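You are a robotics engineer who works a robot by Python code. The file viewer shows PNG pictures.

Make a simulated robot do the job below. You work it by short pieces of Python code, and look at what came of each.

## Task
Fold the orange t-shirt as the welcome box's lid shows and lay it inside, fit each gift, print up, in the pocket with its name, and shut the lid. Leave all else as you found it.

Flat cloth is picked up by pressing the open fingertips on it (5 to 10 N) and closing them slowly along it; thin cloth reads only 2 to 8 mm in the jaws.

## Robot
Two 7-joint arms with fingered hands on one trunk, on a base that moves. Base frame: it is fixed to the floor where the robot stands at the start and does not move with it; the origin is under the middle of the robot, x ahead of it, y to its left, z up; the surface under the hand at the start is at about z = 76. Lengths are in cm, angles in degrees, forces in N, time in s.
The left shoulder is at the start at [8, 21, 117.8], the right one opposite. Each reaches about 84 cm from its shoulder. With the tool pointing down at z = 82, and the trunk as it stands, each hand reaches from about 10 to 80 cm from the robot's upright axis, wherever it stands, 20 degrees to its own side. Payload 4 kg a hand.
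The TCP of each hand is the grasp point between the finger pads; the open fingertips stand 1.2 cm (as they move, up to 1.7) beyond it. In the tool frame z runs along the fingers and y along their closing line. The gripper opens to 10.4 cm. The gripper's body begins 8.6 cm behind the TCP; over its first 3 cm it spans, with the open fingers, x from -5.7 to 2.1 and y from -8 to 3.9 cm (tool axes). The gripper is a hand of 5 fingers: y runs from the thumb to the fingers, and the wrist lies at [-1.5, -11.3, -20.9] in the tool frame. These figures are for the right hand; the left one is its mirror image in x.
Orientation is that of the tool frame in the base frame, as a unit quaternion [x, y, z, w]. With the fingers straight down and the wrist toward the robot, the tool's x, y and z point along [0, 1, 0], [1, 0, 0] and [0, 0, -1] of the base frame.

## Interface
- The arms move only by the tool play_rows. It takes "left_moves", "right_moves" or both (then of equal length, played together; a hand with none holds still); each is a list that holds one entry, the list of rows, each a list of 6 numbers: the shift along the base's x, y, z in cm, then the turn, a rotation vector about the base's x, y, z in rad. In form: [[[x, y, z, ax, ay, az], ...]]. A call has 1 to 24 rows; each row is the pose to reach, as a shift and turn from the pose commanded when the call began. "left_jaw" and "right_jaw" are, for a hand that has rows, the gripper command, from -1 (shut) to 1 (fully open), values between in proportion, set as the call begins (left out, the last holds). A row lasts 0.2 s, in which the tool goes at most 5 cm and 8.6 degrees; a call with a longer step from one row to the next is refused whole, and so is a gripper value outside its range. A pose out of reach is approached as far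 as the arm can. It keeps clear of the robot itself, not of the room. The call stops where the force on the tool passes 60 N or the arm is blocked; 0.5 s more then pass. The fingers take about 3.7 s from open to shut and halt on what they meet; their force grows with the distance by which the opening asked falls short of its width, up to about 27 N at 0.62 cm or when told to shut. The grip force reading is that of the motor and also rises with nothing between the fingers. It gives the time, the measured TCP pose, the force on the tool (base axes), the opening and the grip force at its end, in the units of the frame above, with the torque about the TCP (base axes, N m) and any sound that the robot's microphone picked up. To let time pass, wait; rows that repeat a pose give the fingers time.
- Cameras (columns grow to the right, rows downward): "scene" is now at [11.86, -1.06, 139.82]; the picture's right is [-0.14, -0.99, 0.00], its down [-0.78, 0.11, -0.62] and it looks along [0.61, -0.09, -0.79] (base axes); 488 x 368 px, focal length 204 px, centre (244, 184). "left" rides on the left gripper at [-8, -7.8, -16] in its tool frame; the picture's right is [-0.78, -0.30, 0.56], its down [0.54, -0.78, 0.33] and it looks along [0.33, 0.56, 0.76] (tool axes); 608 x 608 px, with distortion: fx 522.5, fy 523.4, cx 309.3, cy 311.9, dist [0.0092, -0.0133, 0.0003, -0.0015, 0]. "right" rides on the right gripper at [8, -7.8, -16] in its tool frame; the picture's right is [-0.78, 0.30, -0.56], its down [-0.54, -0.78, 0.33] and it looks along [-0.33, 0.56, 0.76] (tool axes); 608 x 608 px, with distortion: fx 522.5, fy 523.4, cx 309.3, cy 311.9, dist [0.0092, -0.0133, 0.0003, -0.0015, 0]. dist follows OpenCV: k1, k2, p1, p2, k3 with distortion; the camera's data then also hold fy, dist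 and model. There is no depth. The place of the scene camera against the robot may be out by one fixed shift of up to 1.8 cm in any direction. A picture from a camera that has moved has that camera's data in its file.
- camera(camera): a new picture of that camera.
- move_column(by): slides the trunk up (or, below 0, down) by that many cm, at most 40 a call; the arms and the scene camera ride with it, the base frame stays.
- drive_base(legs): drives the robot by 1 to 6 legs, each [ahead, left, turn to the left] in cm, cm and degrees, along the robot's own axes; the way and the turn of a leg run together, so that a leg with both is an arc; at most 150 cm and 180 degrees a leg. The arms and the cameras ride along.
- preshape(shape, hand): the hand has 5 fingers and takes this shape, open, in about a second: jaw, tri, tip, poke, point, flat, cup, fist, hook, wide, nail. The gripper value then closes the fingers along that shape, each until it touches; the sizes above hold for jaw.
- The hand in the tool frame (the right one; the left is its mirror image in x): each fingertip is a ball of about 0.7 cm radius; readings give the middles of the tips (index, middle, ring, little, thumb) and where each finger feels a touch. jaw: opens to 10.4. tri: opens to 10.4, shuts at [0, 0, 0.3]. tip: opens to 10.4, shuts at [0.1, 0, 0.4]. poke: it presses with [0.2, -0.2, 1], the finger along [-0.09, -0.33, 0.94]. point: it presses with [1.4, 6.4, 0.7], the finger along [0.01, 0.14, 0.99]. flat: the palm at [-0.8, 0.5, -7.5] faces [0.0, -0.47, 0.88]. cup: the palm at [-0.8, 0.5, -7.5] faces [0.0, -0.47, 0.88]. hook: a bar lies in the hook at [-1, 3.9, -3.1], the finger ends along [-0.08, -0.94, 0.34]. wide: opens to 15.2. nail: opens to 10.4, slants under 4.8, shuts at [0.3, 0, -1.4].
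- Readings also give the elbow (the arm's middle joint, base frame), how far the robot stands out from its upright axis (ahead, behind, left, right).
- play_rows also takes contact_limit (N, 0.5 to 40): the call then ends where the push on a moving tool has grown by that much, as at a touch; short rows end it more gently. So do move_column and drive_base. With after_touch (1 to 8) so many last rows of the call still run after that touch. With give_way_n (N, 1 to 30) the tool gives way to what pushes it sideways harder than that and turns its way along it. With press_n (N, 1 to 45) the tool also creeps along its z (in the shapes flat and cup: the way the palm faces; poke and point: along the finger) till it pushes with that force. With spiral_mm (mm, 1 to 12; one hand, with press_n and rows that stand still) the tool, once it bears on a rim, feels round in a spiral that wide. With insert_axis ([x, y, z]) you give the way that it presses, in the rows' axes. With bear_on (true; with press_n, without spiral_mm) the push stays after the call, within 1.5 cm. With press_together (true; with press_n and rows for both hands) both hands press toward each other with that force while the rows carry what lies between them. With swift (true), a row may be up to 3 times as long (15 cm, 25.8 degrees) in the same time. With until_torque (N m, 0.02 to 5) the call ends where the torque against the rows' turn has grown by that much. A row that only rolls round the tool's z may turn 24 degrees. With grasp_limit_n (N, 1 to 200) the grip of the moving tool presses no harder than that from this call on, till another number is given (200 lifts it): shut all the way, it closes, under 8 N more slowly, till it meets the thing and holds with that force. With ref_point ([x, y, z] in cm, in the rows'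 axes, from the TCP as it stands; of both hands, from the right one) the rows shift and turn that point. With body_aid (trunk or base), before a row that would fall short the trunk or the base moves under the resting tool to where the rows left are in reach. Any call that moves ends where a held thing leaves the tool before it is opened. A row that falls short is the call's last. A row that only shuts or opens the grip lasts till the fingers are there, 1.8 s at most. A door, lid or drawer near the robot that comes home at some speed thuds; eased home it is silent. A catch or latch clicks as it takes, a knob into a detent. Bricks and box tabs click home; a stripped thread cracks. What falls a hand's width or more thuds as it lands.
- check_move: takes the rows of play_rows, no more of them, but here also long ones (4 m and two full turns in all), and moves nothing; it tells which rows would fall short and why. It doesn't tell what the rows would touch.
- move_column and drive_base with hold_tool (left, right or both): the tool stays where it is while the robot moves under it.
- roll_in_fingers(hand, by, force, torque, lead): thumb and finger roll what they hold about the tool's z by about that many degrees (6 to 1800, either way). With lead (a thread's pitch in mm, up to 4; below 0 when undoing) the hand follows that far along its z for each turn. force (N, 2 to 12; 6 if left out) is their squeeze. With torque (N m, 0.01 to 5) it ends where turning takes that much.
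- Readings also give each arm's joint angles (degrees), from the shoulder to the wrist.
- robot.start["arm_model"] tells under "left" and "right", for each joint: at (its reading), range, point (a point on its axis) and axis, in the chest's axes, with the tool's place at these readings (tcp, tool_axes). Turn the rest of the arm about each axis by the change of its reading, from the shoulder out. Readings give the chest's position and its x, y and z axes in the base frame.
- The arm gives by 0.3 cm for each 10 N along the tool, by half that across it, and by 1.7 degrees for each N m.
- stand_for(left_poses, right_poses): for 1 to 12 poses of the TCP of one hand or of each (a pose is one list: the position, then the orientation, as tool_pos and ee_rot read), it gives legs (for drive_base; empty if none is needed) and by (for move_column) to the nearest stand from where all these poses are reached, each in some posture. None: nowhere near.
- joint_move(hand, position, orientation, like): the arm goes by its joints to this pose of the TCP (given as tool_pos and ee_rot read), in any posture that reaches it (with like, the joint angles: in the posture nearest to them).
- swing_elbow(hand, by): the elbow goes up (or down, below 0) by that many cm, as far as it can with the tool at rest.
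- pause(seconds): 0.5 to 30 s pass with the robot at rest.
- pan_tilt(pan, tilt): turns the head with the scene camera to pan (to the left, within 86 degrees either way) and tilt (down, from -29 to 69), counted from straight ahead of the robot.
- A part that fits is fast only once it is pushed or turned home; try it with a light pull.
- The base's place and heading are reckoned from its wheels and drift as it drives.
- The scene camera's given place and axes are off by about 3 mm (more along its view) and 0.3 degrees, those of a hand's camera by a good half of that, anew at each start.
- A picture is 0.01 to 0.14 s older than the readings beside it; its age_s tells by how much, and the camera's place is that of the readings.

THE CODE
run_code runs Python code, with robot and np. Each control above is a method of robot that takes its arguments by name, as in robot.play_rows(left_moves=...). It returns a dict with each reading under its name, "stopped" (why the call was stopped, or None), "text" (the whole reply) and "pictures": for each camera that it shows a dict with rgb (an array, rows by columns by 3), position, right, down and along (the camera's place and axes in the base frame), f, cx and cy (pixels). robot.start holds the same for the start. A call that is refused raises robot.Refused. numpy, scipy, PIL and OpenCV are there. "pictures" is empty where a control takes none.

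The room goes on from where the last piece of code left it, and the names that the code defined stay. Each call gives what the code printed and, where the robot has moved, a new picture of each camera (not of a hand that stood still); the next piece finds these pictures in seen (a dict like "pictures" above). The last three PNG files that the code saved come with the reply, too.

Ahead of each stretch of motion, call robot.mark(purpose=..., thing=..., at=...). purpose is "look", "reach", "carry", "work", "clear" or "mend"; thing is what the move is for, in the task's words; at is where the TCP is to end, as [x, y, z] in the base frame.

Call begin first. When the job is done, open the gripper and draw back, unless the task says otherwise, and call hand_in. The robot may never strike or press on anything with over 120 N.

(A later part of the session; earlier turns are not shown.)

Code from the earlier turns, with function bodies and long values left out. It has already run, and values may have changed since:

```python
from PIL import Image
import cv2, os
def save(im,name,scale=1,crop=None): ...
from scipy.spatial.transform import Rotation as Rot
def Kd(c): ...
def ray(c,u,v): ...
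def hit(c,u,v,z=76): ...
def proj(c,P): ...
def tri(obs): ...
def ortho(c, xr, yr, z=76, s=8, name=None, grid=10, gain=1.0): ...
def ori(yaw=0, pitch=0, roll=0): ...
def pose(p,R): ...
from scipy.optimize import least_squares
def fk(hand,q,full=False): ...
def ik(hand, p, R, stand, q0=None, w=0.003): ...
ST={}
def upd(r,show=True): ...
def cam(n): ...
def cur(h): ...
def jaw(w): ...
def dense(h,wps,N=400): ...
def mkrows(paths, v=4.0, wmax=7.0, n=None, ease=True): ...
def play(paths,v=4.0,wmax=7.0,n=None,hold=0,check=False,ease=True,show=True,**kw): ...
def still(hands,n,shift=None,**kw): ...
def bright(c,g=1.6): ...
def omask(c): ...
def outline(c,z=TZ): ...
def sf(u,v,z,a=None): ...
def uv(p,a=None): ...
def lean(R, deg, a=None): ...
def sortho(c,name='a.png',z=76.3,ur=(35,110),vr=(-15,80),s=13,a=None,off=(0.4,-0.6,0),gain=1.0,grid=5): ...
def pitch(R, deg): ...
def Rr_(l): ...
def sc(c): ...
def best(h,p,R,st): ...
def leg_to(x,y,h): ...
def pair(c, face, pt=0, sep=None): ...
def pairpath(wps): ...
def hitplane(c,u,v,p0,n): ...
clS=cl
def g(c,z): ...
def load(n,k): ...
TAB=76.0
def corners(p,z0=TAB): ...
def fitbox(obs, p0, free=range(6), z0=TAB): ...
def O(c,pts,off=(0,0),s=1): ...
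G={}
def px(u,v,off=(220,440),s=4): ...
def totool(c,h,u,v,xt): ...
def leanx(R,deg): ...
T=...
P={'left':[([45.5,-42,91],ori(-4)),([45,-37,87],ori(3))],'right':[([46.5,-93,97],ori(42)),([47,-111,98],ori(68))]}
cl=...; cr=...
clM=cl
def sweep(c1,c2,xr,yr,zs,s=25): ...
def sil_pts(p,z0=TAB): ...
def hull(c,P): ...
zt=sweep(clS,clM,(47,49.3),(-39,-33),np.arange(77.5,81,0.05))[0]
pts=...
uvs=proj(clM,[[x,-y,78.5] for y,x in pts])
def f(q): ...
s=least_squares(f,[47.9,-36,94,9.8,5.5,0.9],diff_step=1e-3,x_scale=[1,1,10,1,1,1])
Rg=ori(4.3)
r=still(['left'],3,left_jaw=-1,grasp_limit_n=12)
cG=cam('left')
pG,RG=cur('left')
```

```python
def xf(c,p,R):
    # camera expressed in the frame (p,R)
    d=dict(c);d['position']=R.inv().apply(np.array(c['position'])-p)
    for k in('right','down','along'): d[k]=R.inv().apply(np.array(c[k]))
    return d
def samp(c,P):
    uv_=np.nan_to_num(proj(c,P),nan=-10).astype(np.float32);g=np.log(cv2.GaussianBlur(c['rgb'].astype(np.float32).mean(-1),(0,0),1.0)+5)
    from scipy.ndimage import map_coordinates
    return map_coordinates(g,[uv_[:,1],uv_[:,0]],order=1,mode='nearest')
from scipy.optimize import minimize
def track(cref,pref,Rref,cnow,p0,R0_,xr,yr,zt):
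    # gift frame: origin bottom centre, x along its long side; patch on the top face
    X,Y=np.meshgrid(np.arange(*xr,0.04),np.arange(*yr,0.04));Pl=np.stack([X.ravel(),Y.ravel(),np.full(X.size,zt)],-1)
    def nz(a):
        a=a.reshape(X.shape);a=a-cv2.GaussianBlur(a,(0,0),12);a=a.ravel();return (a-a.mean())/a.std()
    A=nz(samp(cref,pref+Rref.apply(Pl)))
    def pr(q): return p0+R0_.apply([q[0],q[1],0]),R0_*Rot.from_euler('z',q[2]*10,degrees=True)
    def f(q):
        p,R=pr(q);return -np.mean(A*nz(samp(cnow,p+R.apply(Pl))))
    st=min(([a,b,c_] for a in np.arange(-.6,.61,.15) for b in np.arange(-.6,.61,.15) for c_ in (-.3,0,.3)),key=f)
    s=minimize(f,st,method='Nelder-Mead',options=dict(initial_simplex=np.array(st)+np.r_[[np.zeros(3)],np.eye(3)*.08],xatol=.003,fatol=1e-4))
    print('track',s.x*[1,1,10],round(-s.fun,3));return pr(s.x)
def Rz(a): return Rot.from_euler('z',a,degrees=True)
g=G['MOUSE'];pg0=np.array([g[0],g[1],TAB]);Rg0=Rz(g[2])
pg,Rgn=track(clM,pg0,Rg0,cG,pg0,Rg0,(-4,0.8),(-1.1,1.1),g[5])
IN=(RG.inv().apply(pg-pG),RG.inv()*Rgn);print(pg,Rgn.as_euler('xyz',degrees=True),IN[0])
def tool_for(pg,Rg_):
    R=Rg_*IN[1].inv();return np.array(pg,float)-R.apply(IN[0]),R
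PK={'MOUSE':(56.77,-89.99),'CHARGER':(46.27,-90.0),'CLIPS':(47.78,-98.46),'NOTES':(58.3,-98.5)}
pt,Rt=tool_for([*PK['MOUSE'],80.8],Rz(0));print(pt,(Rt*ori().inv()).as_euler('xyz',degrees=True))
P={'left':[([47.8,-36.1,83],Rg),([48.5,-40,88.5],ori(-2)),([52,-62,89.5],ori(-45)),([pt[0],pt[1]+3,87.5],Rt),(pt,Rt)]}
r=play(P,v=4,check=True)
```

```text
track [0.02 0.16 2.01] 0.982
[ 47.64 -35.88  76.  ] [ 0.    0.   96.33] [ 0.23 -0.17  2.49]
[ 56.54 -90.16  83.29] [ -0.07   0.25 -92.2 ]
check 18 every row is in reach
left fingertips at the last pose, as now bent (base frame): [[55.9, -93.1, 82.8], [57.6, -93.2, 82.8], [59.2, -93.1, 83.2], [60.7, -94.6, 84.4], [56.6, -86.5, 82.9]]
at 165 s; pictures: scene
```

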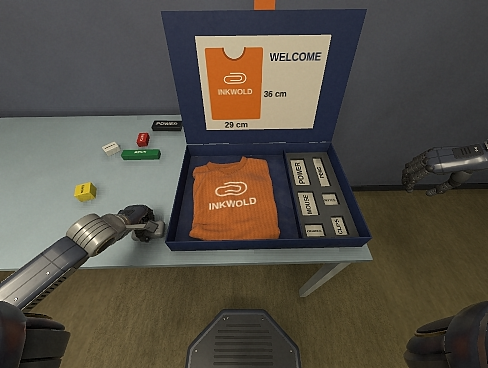

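```python
pt,Rt=tool_for([*PK['MOUSE'],79.6],Rz(0))
P={'left':[([47.8,-36.1,83.5],Rg),([48.5,-40,88.5],ori(-2)),([52,-62,89.5],ori(-45)),([pt[0],pt[1]+2,87],Rt),(pt,Rt)]}
robot.mark(purpose="carry",thing="MOUSE gift",at=[float(pt[0]),float(pt[1]),79.3])
play(P,v=4)
cl=cam('left');cr=cam('right')
def inhand(c):
    p,R=cur('left');return p+R.apply(IN[0]),R*IN[1]
def overlay(c,name,items,scale=3,crop=None,g=1.5):
    im=bright(c,g);crop=crop or (0,0,608,608);im=cv2.resize(im[crop[1]:crop[3],crop[0]:crop[2]],None,fx=scale,fy=scale,interpolation=cv2.INTER_CUBIC)
    for P_,col in items:
        q=(proj(c,P_)-crop[:2]+0.5)*scale-0.5
        cv2.polylines(im,[np.round(q*16).astype(np.int32)],True,col,1,cv2.LINE_AA,4)
    Image.fromarray(im).save(name)
def rect(p,R,L,W,z): return np.array([p+R.apply([i*L/2,j*W/2,z]) for i,j in((-1,-1),(1,-1),(1,1),(-1,1))])
pg,Rgn=track(clM,pg0,Rg0,cl,*inhand(cl),(-4,0.8),(-1.1,1.1),g[5]);print(pg,Rgn.as_euler('xyz',degrees=True))
pg2,Rgn2=track(clM,pg0,Rg0,cr,*inhand(cl),(-4,-1.5),(-1.1,1.1),g[5]);print(pg2,Rgn2.as_euler('xyz',degrees=True))
ortho(cl,(40,82),(-106,-82),z=77.8,s=26,name='a.png',gain=1.6,grid=2)
```

```text
t 170.1 stopped: None base [6.57, -65.4, -1.8] chest z 116.64
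  left [ 56.59 -90.12  82.08] q [ 1.   -0.02 -0.   -0.  ] F [1.1, 0.0, -1.0] w 5.0 gf 11.9 elb [41.5, -54.0, 106.5] J [-22  71 -73  30  94 -55 -50]
  right [  47.   -111.09   97.88] q [0.19 0.98 0.   0.  ] F [1.0, -1.8, 1.5] w 3.07 gf 0.1 elb [18.5, -113.8, 105.0] J [  75   70  -52   70   94 -110  -74]
  > left_touch: [[-0.64, 2.44, 0.41], [1.14, 2.45, 0.42], [2.75, 2.35, -0.04], -, [0.03, -3.14, 0.33]]
  > left joints allow a turn about the tool's z of: [10.0, -120.0]
track [-0.12  0.35  0.68] 0.905
[ 56.69 -89.6   79.59] [-0.01  0.16  1.04]
track [-0.34 -0.09  0.27] 0.925
[ 56.48 -90.04  79.59] [-0.01  0.16  0.63]
at 170 s; pictures: scene, left, a.png
```

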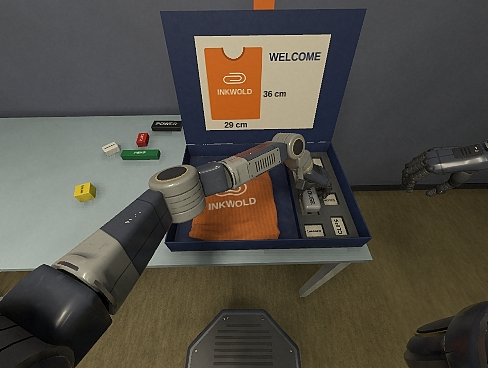

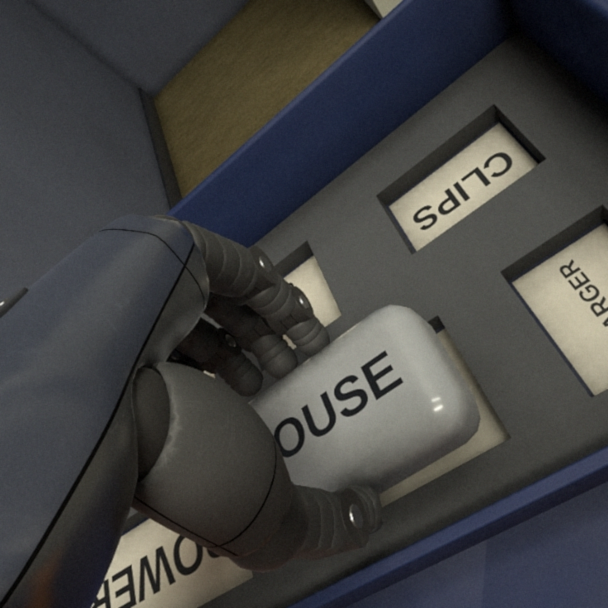

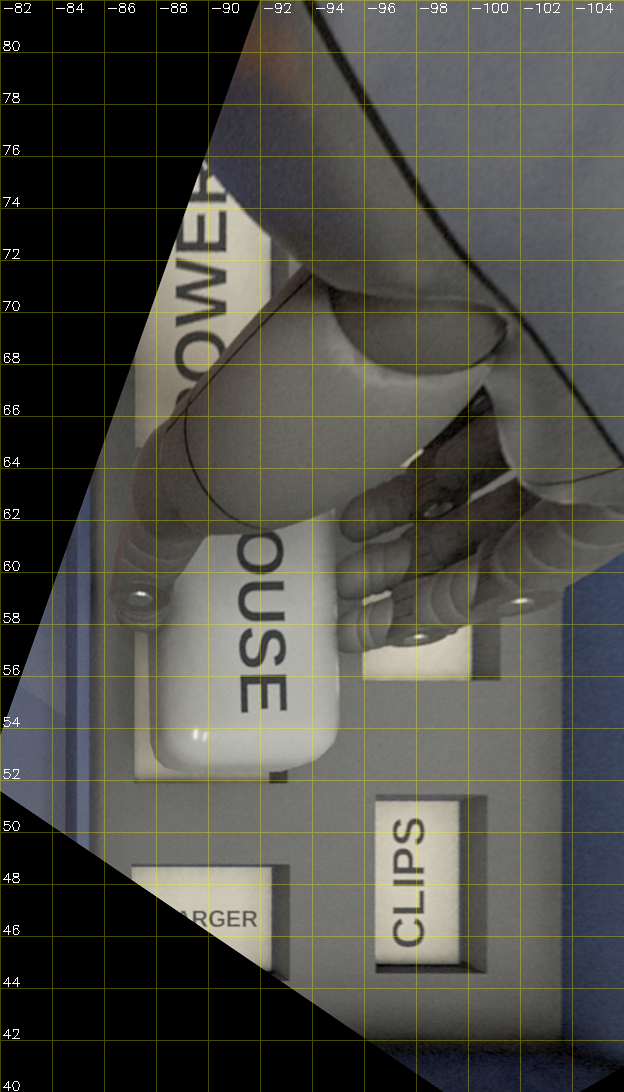

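```python
p,R=cur('left');R2=Rz(-0.8)*R
p2=p+[0.12,-0.22,0]
play({'left':[(p2+[0,0,-0.8],R2),([p2[0],p2[1],79.65],R2)]},v=0.6,contact_limit=6)
cr=cam('right');save(bright(cr,1.5),'a.png',4,(130,90,400,330))
```

```text
t 172.2 stopped: None base [6.57, -65.4, -1.8] chest z 116.64
  left [ 56.73 -90.38  79.67] q [ 1.   -0.02  0.   -0.  ] F [1.8, 0.9, 0.1] w 5.0 gf 11.8 elb [40.61, -55.2, 105.7] J [-25  70 -71  24  95 -54 -56]
  right [  47.   -111.08   97.89] q [0.19 0.98 0.   0.  ] F [1.0, -1.7, 1.5] w 3.07 gf 0.1 elb [18.5, -113.8, 105.0] J [  75   70  -52   70   94 -110  -74]
  > left_touch: [[-0.55, 2.52, 0.41], [1.11, 2.38, 0.41], [2.74, 2.33, 0.02], -, [-0.05, -3.15, 0.24]]
  > left joints allow a turn about the tool's z of: [10.0, -110.0]
at 172 s; pictures: scene, left, a.png
```

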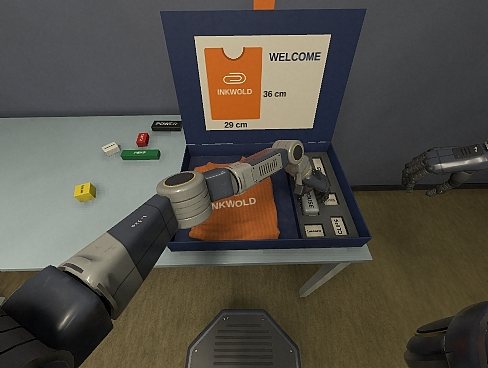

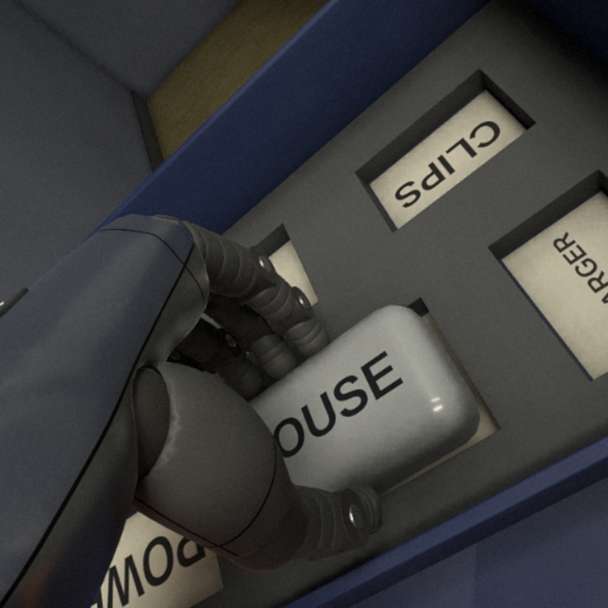

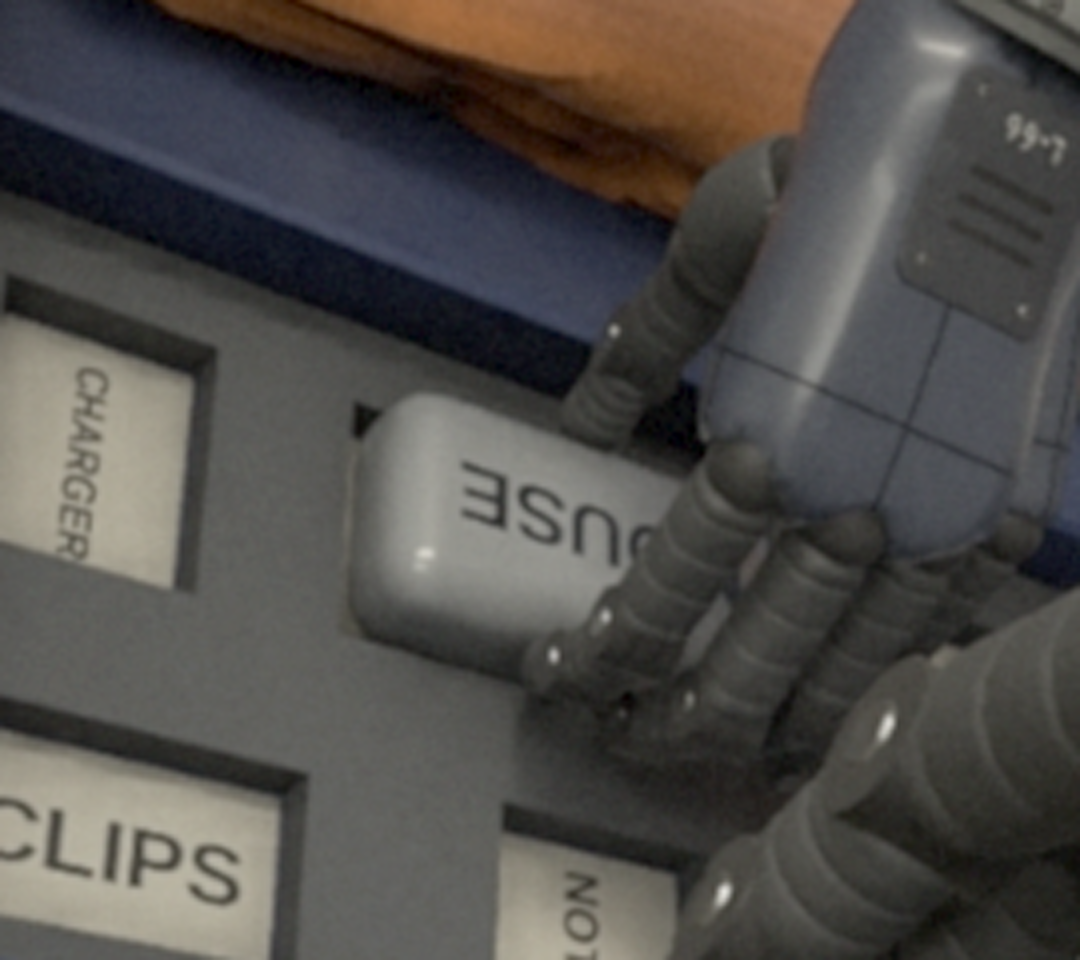

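```python
p,R=cur('left')
play({'left':[(p+[0,0,-0.25],R)]},n=1,show=False)
robot.mark(purpose="clear",thing="MOUSE gift",at=[56.7,-90,90])
r=still(['left'],2,shift={'left':[0,-0.2,0]},left_jaw=jaw(6.2))
p,R=cur('left')
play({'left':[(p+[0,-0.1,3.5],R),(p+[0,4,11],Rz(15)*R)]},v=2.5)
cr=cam('right');save(bright(cr,1.5),'a.png',4,(130,90,400,330))
T.pop('pMOUSE');T.pop('MOUSE');T.pop('pCLIPS+');T.pop('pCLIPS-');T.pop('CLIPS');T.pop('NOTES90');T.pop('pCHG2')
T['pCLIPS']=([94.2,-21,78.3],ori(5));T['CLIPS0']=([47.8,-98.5,79],ori(0,-4));T['PENS']=([71.5,-98.5,79.5],ori(-90,10))
for st in [(28,-55,-30,116.6),(28,-54,-35,116.6)]:
    print(st)
    for k,(p,R) in T.items():
        q,e,el=best('left',p,R,st);print('  %-8s'%k,q.round().astype(int),round(e,1),el.round())
```

```text
t 174.8 stopped: None base [6.57, -65.4, -1.8] chest z 116.64
  left [ 56.69 -90.56  79.33] q [ 1.   -0.02  0.   -0.  ] F [0.2, -1.0, -1.9] w 6.18 gf 0.0 elb [40.4, -55.6, 105.6] J [-26  70 -71  23  95 -54 -56]
  right [  47.   -111.09   97.89] q [0.19 0.98 0.   0.  ] F [-0.1, -0.9, 1.9] w 3.07 gf 0.1 elb [18.5, -113.8, 105.0] J [  75   70  -52   70   94 -110  -74]
  > left joints allow a turn about the tool's z of: [10.0, -110.0]
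t 176.4 stopped: None base [6.57, -65.4, -1.8] chest z 116.73
  left [ 56.63 -86.57  90.4 ] q [ 0.99  0.1  -0.    0.  ] F [1.0, 0.4, -4.0] w 6.18 gf 0.2 elb [43.8, -47.3, 109.6] J [ -8  77 -78  56  83 -57 -18]
  right [  47.   -111.07   97.88] q [0.19 0.98 0.   0.  ] F [0.3, -1.2, 1.6] w 3.07 gf 0.0 elb [18.5, -113.8, 105.1] J [  75   70  -52   70   94 -110  -74]
  > left joints allow a turn about the tool's z of: [40.0, -120.0]
(28, -55, -30, 116.6)
  pPOWER   [ 65  53 -52  51  39 -53   0] 0.0 [ 64. -26.  98.]
  pPENS    [ 83  15 -21  95  24 -77 -29] 0.0 [ 49. -35.  87.]
  pCHG     [ 86  61 -30  25  63 -86 -95] 0.0 [ 59. -19. 101.]
  pNOTES   [104  11   3 101  30 -90 -52] 0.0 [ 47. -37.  87.]
  POWER    [  7  60 -77  61  65 -49 -12] 0.0 [ 70. -49. 101.]
  PENS     [ -6  61 -70  44  72 -36 -22] 0.0 [ 68. -54. 101.]
  CHG      [ -9  54 -87  85  31 -60  40] 0.0 [ 66. -54.  99.]
  NOTES0   [-48  73 -82  20  40 -85 105] 0.0 [ 53. -68. 107.]
  pCLIPS   [ 87  38 -48  74  32 -63  -7] 0.0 [ 54. -25.  92.]
  CLIPS0   [-61  73 -80  13  45 -86 110] 0.0 [ 47. -69. 108.]
(28, -54, -35, 116.6)
  pPOWER   [ 73  51 -51  54  38 -54  -1] 0.0 [ 64. -26.  97.]
  pPENS    [ 85  14 -15  97  24 -79 -32] 0.0 [ 50. -37.  87.]
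  pCHG     [ 92  60 -29  27  62 -87 -96] 0.0 [ 60. -19. 100.]
  pNOTES   [104  12  12 101  30 -92 -55] 0.0 [ 49. -37.  87.]
  POWER    [ 14  59 -79  64  63 -49  -9] 0.0 [ 72. -49. 101.]
  PENS     [  1  60 -73  48  70 -36 -17] 0.0 [ 69. -54. 101.]
  CHG      [ -5  53 -87  86  30 -61  42] 0.0 [ 67. -55.  99.]
  NOTES0   [-43  72 -81  24  38 -87 107] 0.0 [ 55. -68. 107.]
  pCLIPS   [ 92  35 -42  76  30 -66 -10] 0.0 [ 55. -27.  91.]
  CLIPS0   [-56  73 -80  17  44 -88 112] 0.0 [ 49. -70. 107.]
at 176 s; pictures: scene, left, a.png
```

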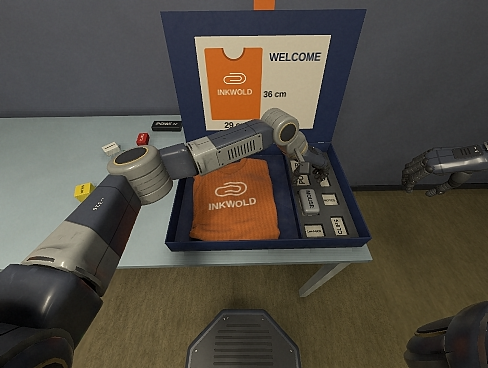

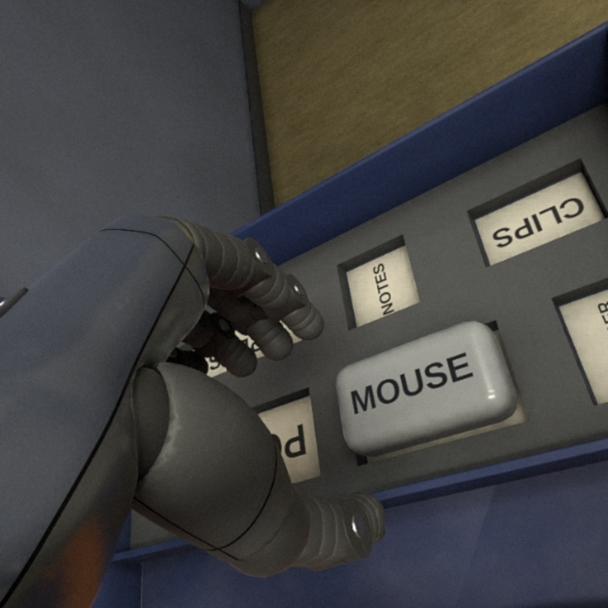

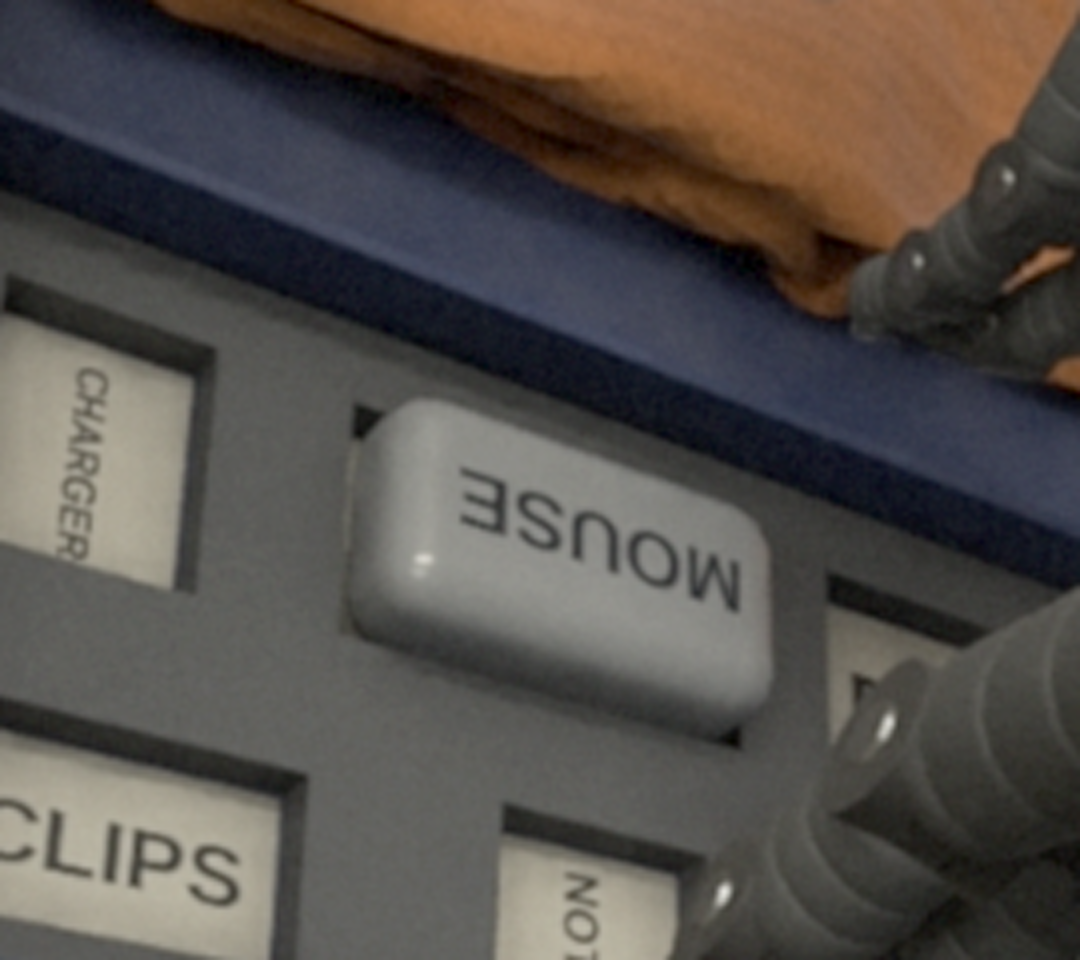

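```python
print('mouse top',sweep(seen['left'],cr,(53.5,60),(-91.2,-88.8),np.arange(78.5,81.5,0.05)))
cPK1=seen['left']
robot.mark(purpose="reach",thing="POWER gift",at=[105.3,-30.3,78.2])
upd(robot.drive_base(legs=[leg_to(24,-59,-32)]))
P={'left':[([60,-75,91],ori(-65)),([70,-40,91],ori(-25)),([88,-29,89],ori(-6)),([100,-29,86],ori(-2))],
   'right':[([40,-120,98],ori(46)),([43,-121,98],ori(54)),([45,-121.5,98],ori(60)),([45.5,-121.5,98],ori(62))]}
r=play(P,v=4.6,wmax=8,check=True)
```

```text
mouse top (np.float64(80.09999999999991), np.float64(0.33804033229870845))
t 178.7 stopped: None base [23.5, -58.74, -31.3] chest z 116.73
  left [  57.2  -102.06   90.3 ] q [ 0.99 -0.15 -0.   -0.  ] F [1.3, -0.3, -2.7] w 6.18 gf 0.1 elb [65.4, -61.6, 109.6] J [ -8  77 -78  56  82 -57 -17]
  right [  36.76 -118.64   97.86] q [0.43 0.9  0.   0.  ] F [-0.3, -2.4, 1.6] w 3.07 gf 0.1 elb [10.5, -106.9, 105.1] J [  75   70  -52   70   94 -110  -74]
check 24 every row is in reach
left fingertips at the last pose, as now bent (base frame): [[103.8, -29.7, 85.6], [103.8, -28.0, 85.6], [103.9, -26.3, 86.0], [104.2, -24.8, 87.2], [96.0, -28.8, 85.7]]
right fingertips at the last pose, as now bent (base frame): [[46.0, -119.2, 97.7], [47.5, -120.0, 97.7], [48.9, -120.6, 98.1], [50.4, -121.2, 99.3], [44.4, -123.4, 97.8]]
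at 179 s; pictures: scene, right, left
```

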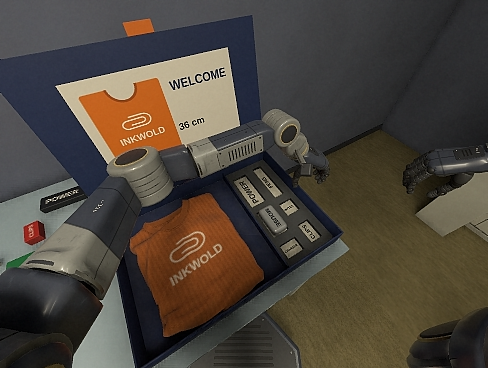

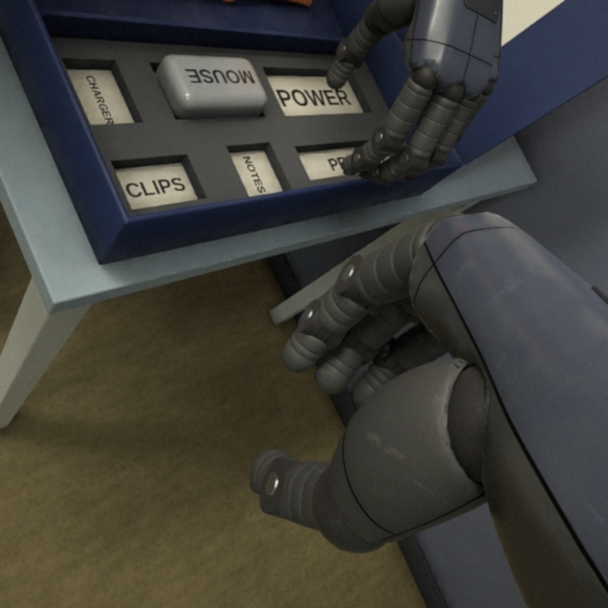

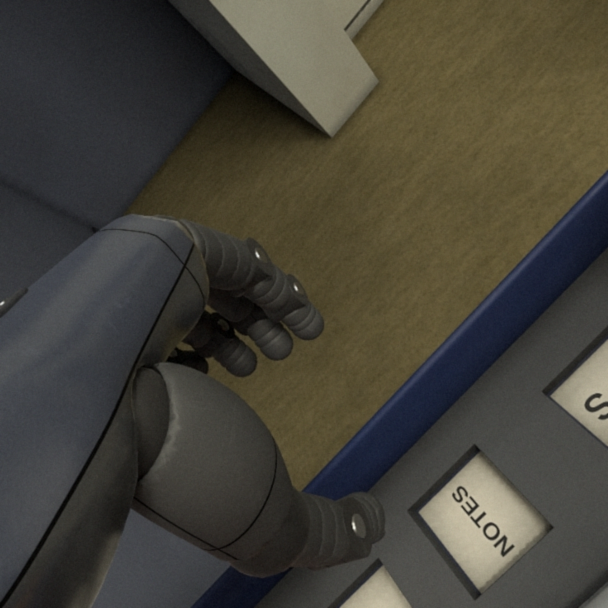

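```python
crQ=seen['right'];clQ=seen['left']
P={'left':[([60,-75,91],ori(-65)),([70,-40,91],ori(-25)),([88,-28.5,89],ori(-6)),([100.5,-28.5,85.5],ori(-2))]}
play(P,v=4.6,wmax=8,left_jaw=jaw(7.2))
cl=cam('left')
save(bright(cl,1.6),'a.png',2)
ortho(crQ,(38,86),(-108,-80),z=77.8,s=24,name='b.png',gain=1.5,grid=2)
```

```text
t 182.3 stopped: stopped in row 13 (left hand): the arm was blocked (forearm on something outside); the commanded pose is now the measured one base [23.51, -58.74, -31.3] chest z 116.75
  left [ 63.33 -57.98  91.23] q [0.93 0.37 0.   0.01] F [0.5, -0.4, -2.4] w 7.07 gf 0.1 elb [41.1, -42.4, 86.8] J [  81    5  -65  142   24 -108  -16]
  right [  36.7  -118.59   97.9 ] q [0.43 0.9  0.   0.  ] F [1.2, -2.9, 1.1] w 3.07 gf 0.0 elb [10.6, -107.0, 105.1] J [  75   70  -52   70   94 -110  -74]
  > left joints allow a turn about the tool's z of: [230.0, -40.0]
  > the left forearm leant on something, up to 28 N
  > stops so far: 1
  > stopped in row 13 (left hand): the arm was blocked (forearm on something outside); the commanded pose is now the measured one
at 183 s; pictures: scene, left, a.png, b.png
```

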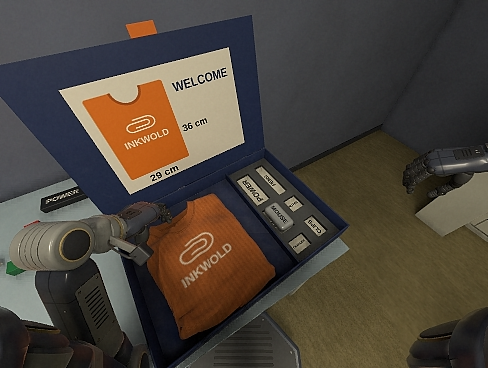

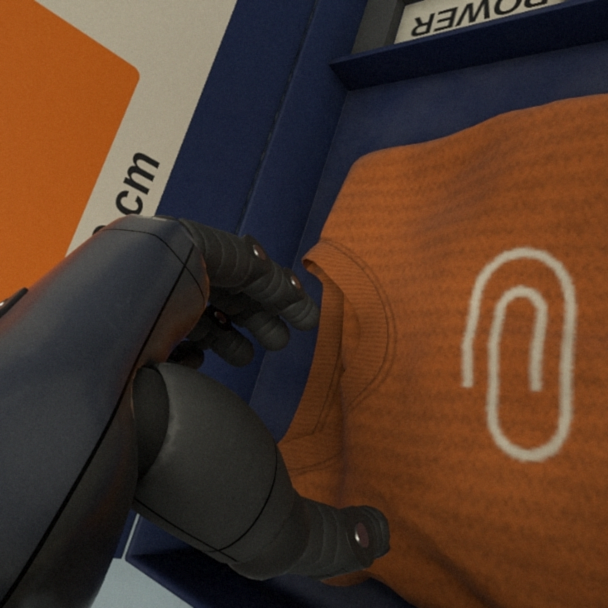

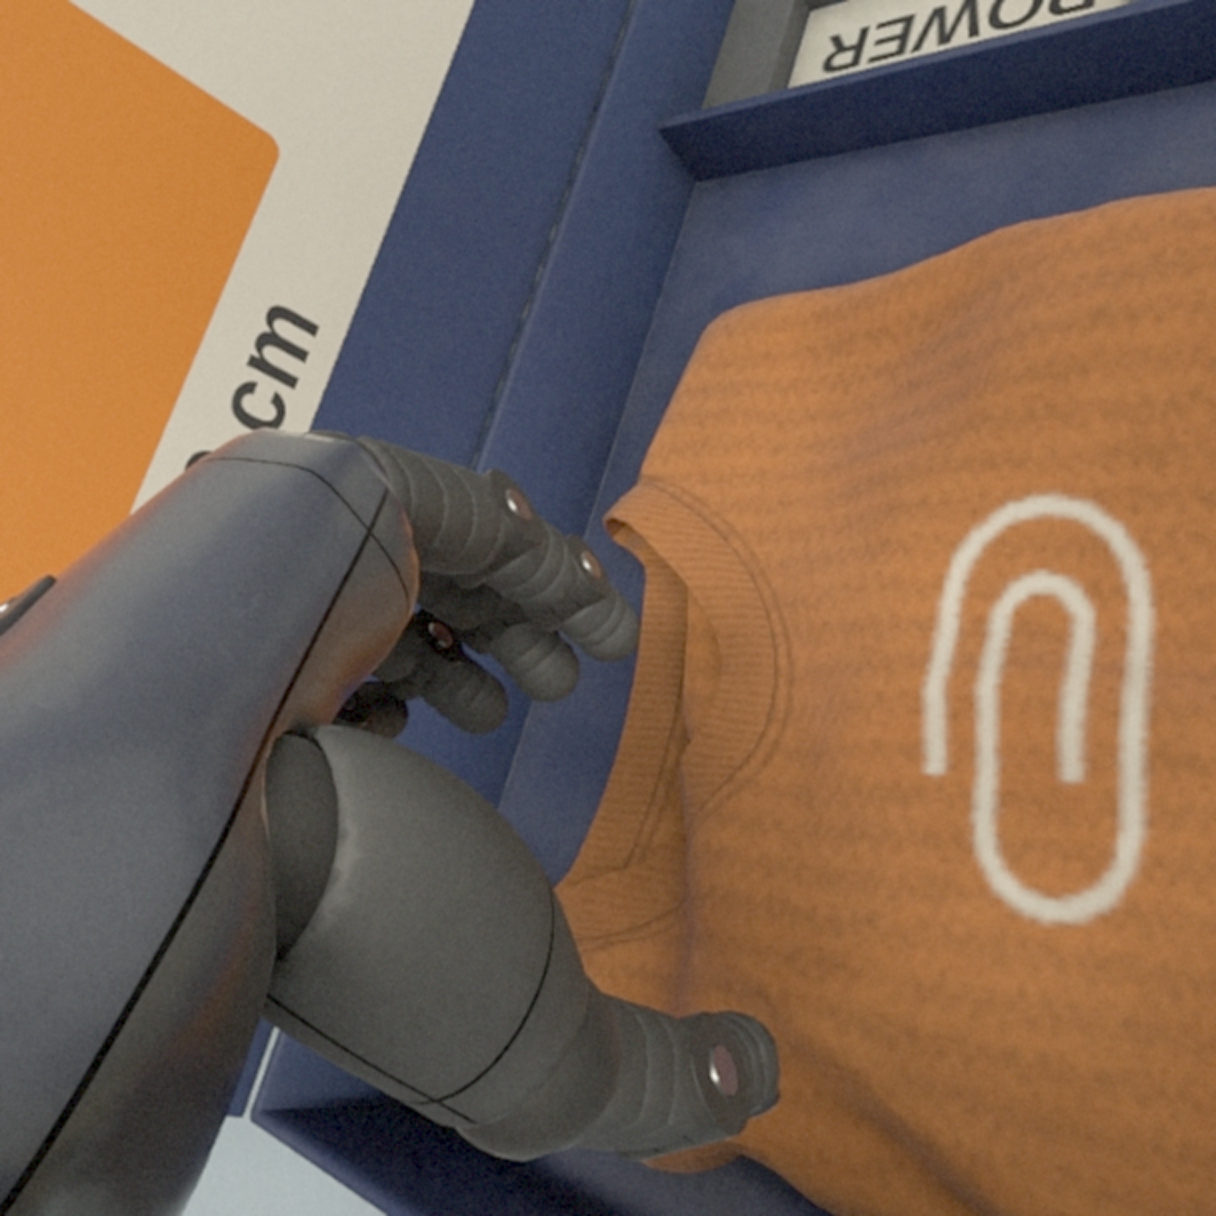

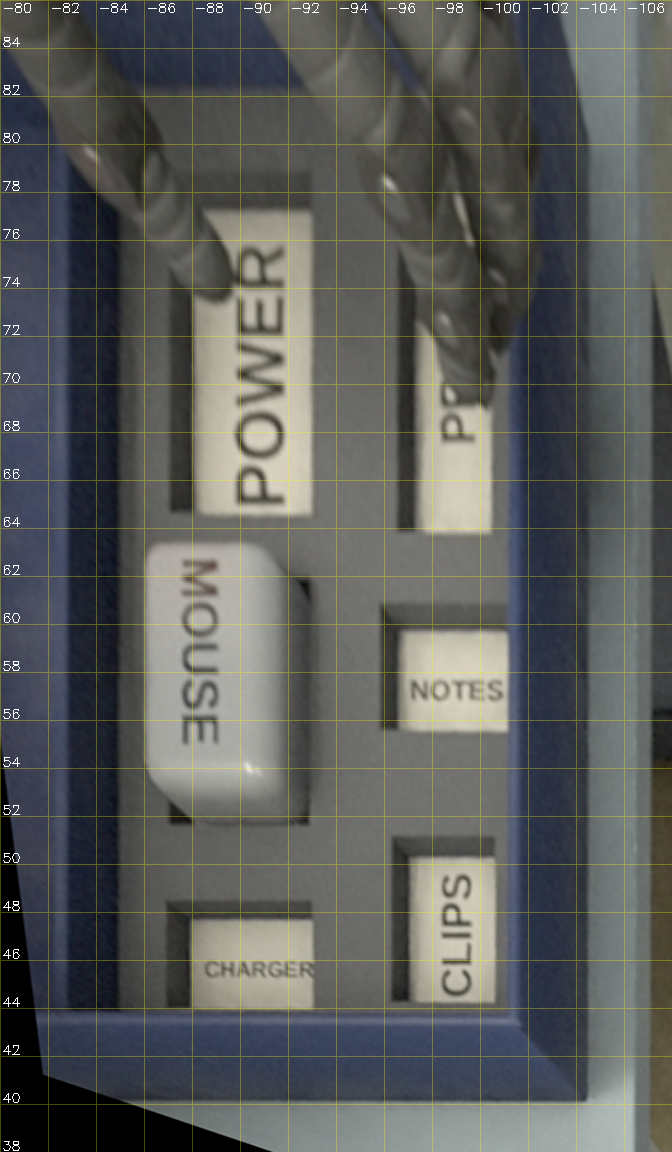

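```python
cr=cam('right')
a=ortho(crQ,(38,86),(-108,-80),z=77.8,s=20,gain=1.5,grid=2);b=ortho(cr,(38,86),(-108,-80),z=77.8,s=20,gain=1.5,grid=2)
Image.fromarray(np.hstack([a,b])).save('a.png')
A=ortho(crQ,(42,64),(-102,-85),z=77.8,s=20,grid=0)[...,1].astype(np.float32);B=ortho(cr,(42,64),(-102,-85),z=77.8,s=20,grid=0)[...,1].astype(np.float32)
w=np.eye(2,3,dtype=np.float32);cc,w=cv2.findTransformECC(A,B,w,cv2.MOTION_EUCLIDEAN);print(cc,w[:,2]/20,np.degrees(w[1,0]))
save(bright(cam('scene'),1.5),'b.png',3)
```

```text
0.9744785928801941 [2.12 0.37] -2.6149297
at 183 s; pictures: a.png, b.png
```

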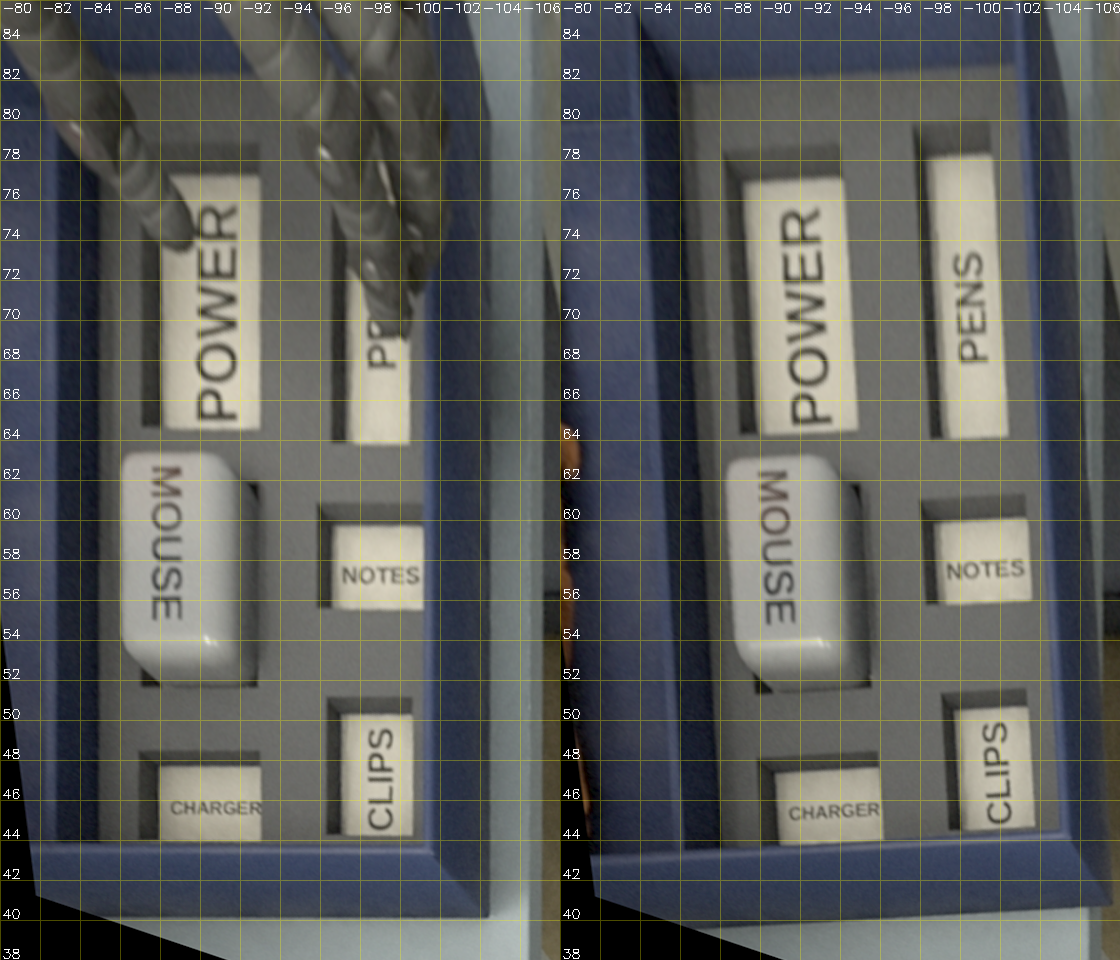

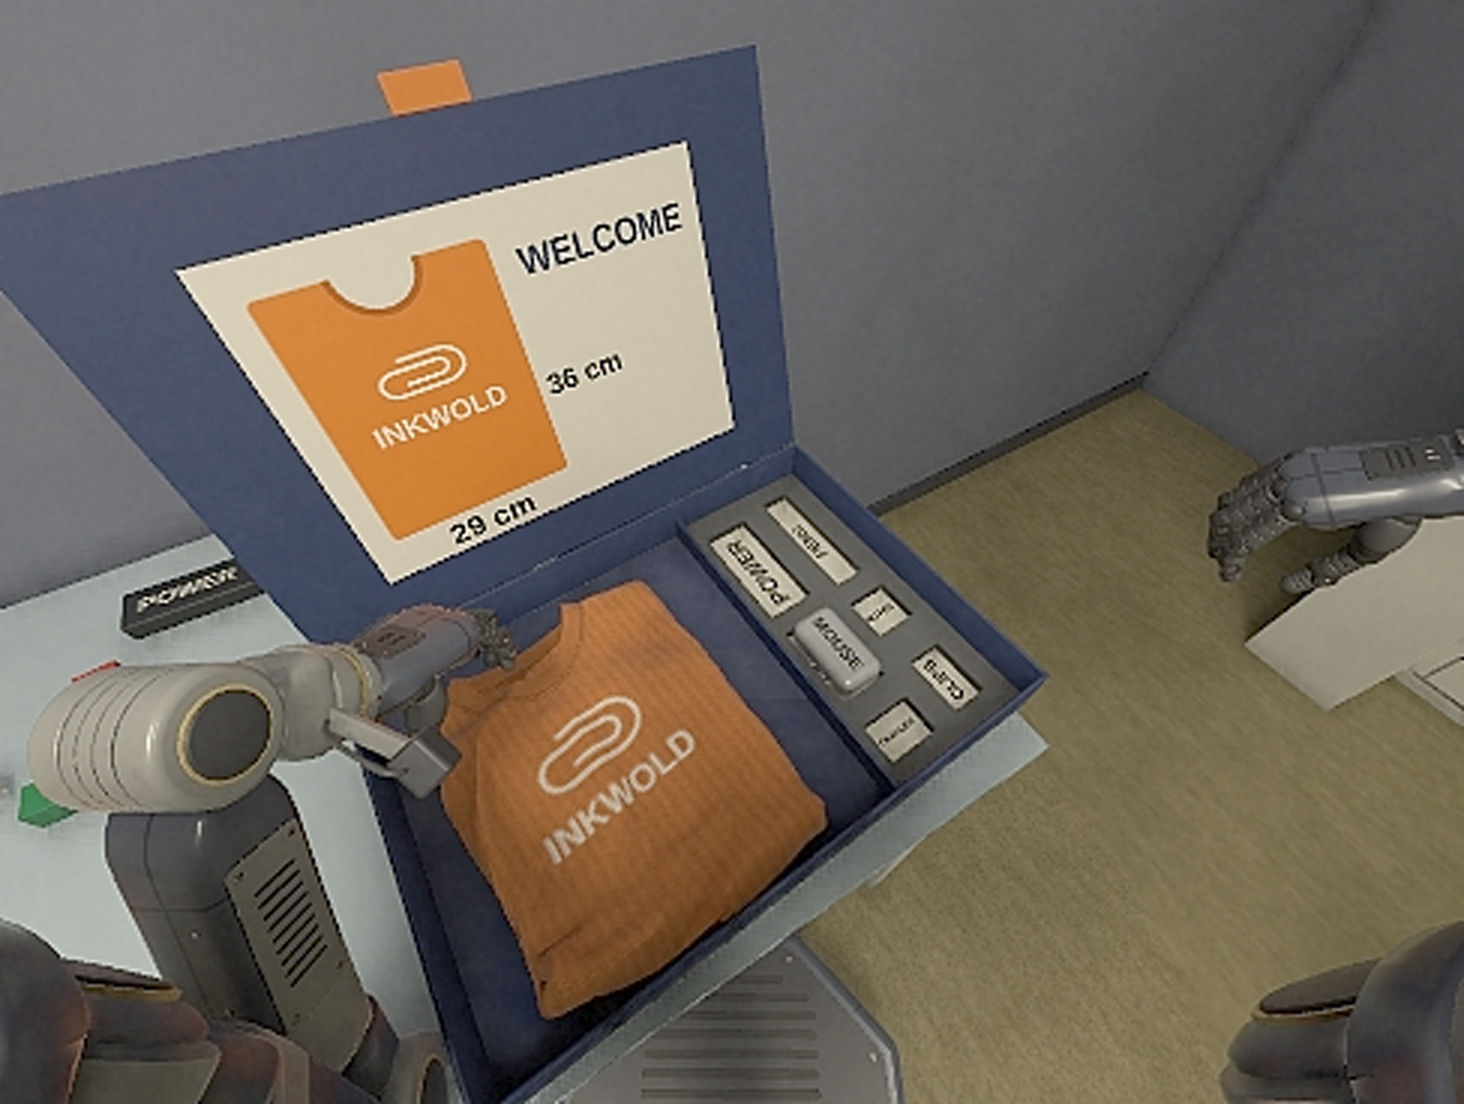

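```python
robot.mark(purpose="mend",thing="left elbow clear of the box",at=[63.3,-58,96])
upd(robot.move_column(by=4.8))
for p_,R_ in [([105.2,-30.3,78.1],ori(-2.4,3)),([105.2,-30.3,78.1],ori(-2.4,0)),([47.9,-101.3,79],ori(2.6,-4)),([58.4,-101,80],ori(2.6))]:
    print(ik('left',p_,R_,(23.5,-58.74,-31.3,121.5),np.array([60,50,-50,50,40,-55,0.]) if p_[0]>100 else np.array([-50,70,-80,30,40,-88,105.])))
P={'left':[([72,-40,93],ori(-22)),([88,-28.5,89],ori(-6)),([100.5,-28.5,85.5],ori(-2))]}
r=play(P,v=4,wmax=8,check=True)
r=robot.check_move(left_moves=[[list(np.array([105.2,-30.3,78.1])-cur('left')[0])+list((ori(-2.4,0)*cur('left')[1].inv()).as_rotvec())]]);print(r['text'])
```

```text
t 183.7 stopped: None base [23.51, -58.74, -31.3] chest z 121.55
  left [ 63.26 -58.09  95.99] q [0.93 0.37 0.   0.01] F [-0.4, -0.8, -1.8] w 7.07 gf 0.2 elb [41.0, -42.5, 91.6] J [  82    5  -66  142   24 -108  -16]
  right [  36.7  -118.65  102.61] q [0.43 0.9  0.   0.  ] F [0.2, -1.8, 2.1] w 3.07 gf 0.1 elb [10.6, -106.9, 109.9] J [  74   69  -52   70   94 -110  -74]
  > stops so far: 1
(array([ 55.74,  59.55, -41.45,  18.44,  51.99, -35.95, -23.74]), np.float64(0.005795500384549966), array([ 63.92, -33.13, 105.09]))
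(array([ 52.79,  62.99, -39.84,  11.75,  52.57, -37.47, -25.53]), np.float64(0.00881603002526961), array([ 65.37, -33.99, 106.6 ]))
(array([-57.27,  68.32, -77.92,   9.91,  41.61, -79.86, 110.  ]), np.float64(0.003506146668842261), array([ 44.25, -72.38, 110.09]))
(array([-46.87,  68.56, -80.85,  11.91,  38.54, -76.71, 104.2 ]), np.float64(0.0024705870667004705), array([ 49.24, -71.53, 110.31]))
check 15 every row is in reach
left fingertips at the last pose, as now bent (base frame): [[104.8, -29.2, 85.0], [104.9, -27.5, 85.0], [105.0, -25.8, 85.4], [105.3, -24.3, 86.7], [96.2, -28.3, 85.1]]
every row is in reach
left fingertips at the last pose, as now bent (base frame): [[109.5, -31.0, 77.6], [109.6, -29.3, 77.6], [109.7, -27.6, 78.0], [110.0, -26.1, 79.3], [100.9, -30.1, 77.7]]
at 184 s; pictures: scene, right, left
```

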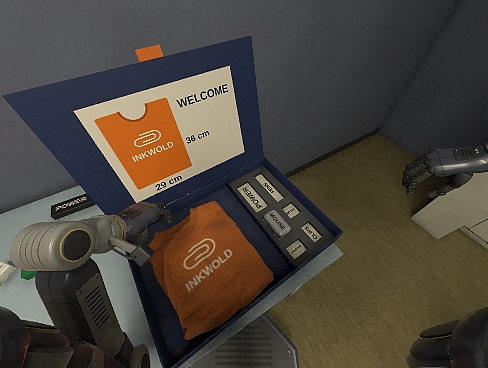

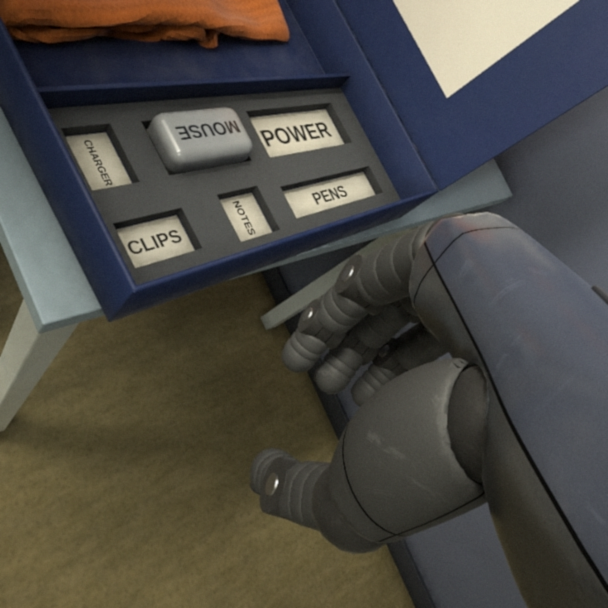

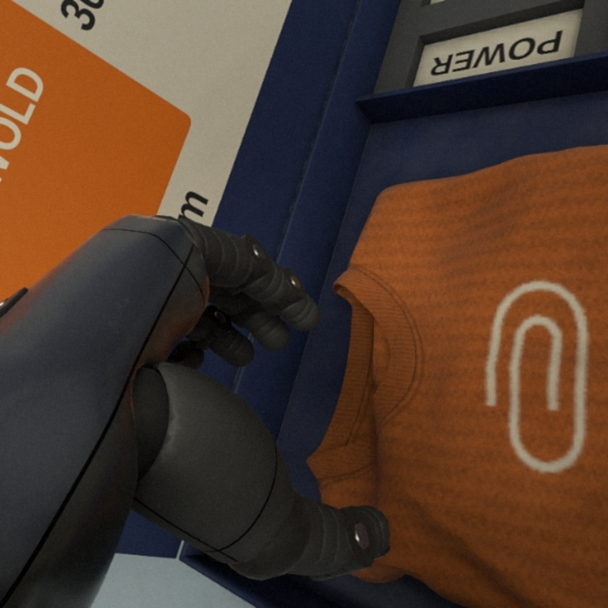

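```python
robot.mark(purpose="reach",thing="POWER gift",at=[105.2,-30.3,78.1])
play(P,v=4,wmax=8)
cl=cam('left');crQ=cam('right')
save(bright(cl,1.8),'a.png',2)
ortho(crQ,(38,86),(-110,-82),z=77.8,s=24,name='b.png',gain=1.5,grid=2)
```

```text
t 187.3 stopped: None base [23.51, -58.74, -31.3] chest z 121.58
  left [100.52 -28.38  85.51] q [ 0.72  0.69  0.   -0.  ] F [0.4, -0.8, -3.1] w 7.07 gf 0.0 elb [59.9, -31.9, 101.7] J [ 64  52 -28  48  32 -60 -16]
  right [  36.71 -118.51  102.73] q [0.43 0.9  0.   0.  ] F [-0.4, -1.6, 3.8] w 3.07 gf 0.1 elb [10.6, -106.9, 109.9] J [  75   69  -52   70   94 -110  -74]
  > left joints allow a turn about the tool's z of: [40.0, -90.0]
  > stops so far: 1
at 187 s; pictures: scene, left, a.png, b.png
```

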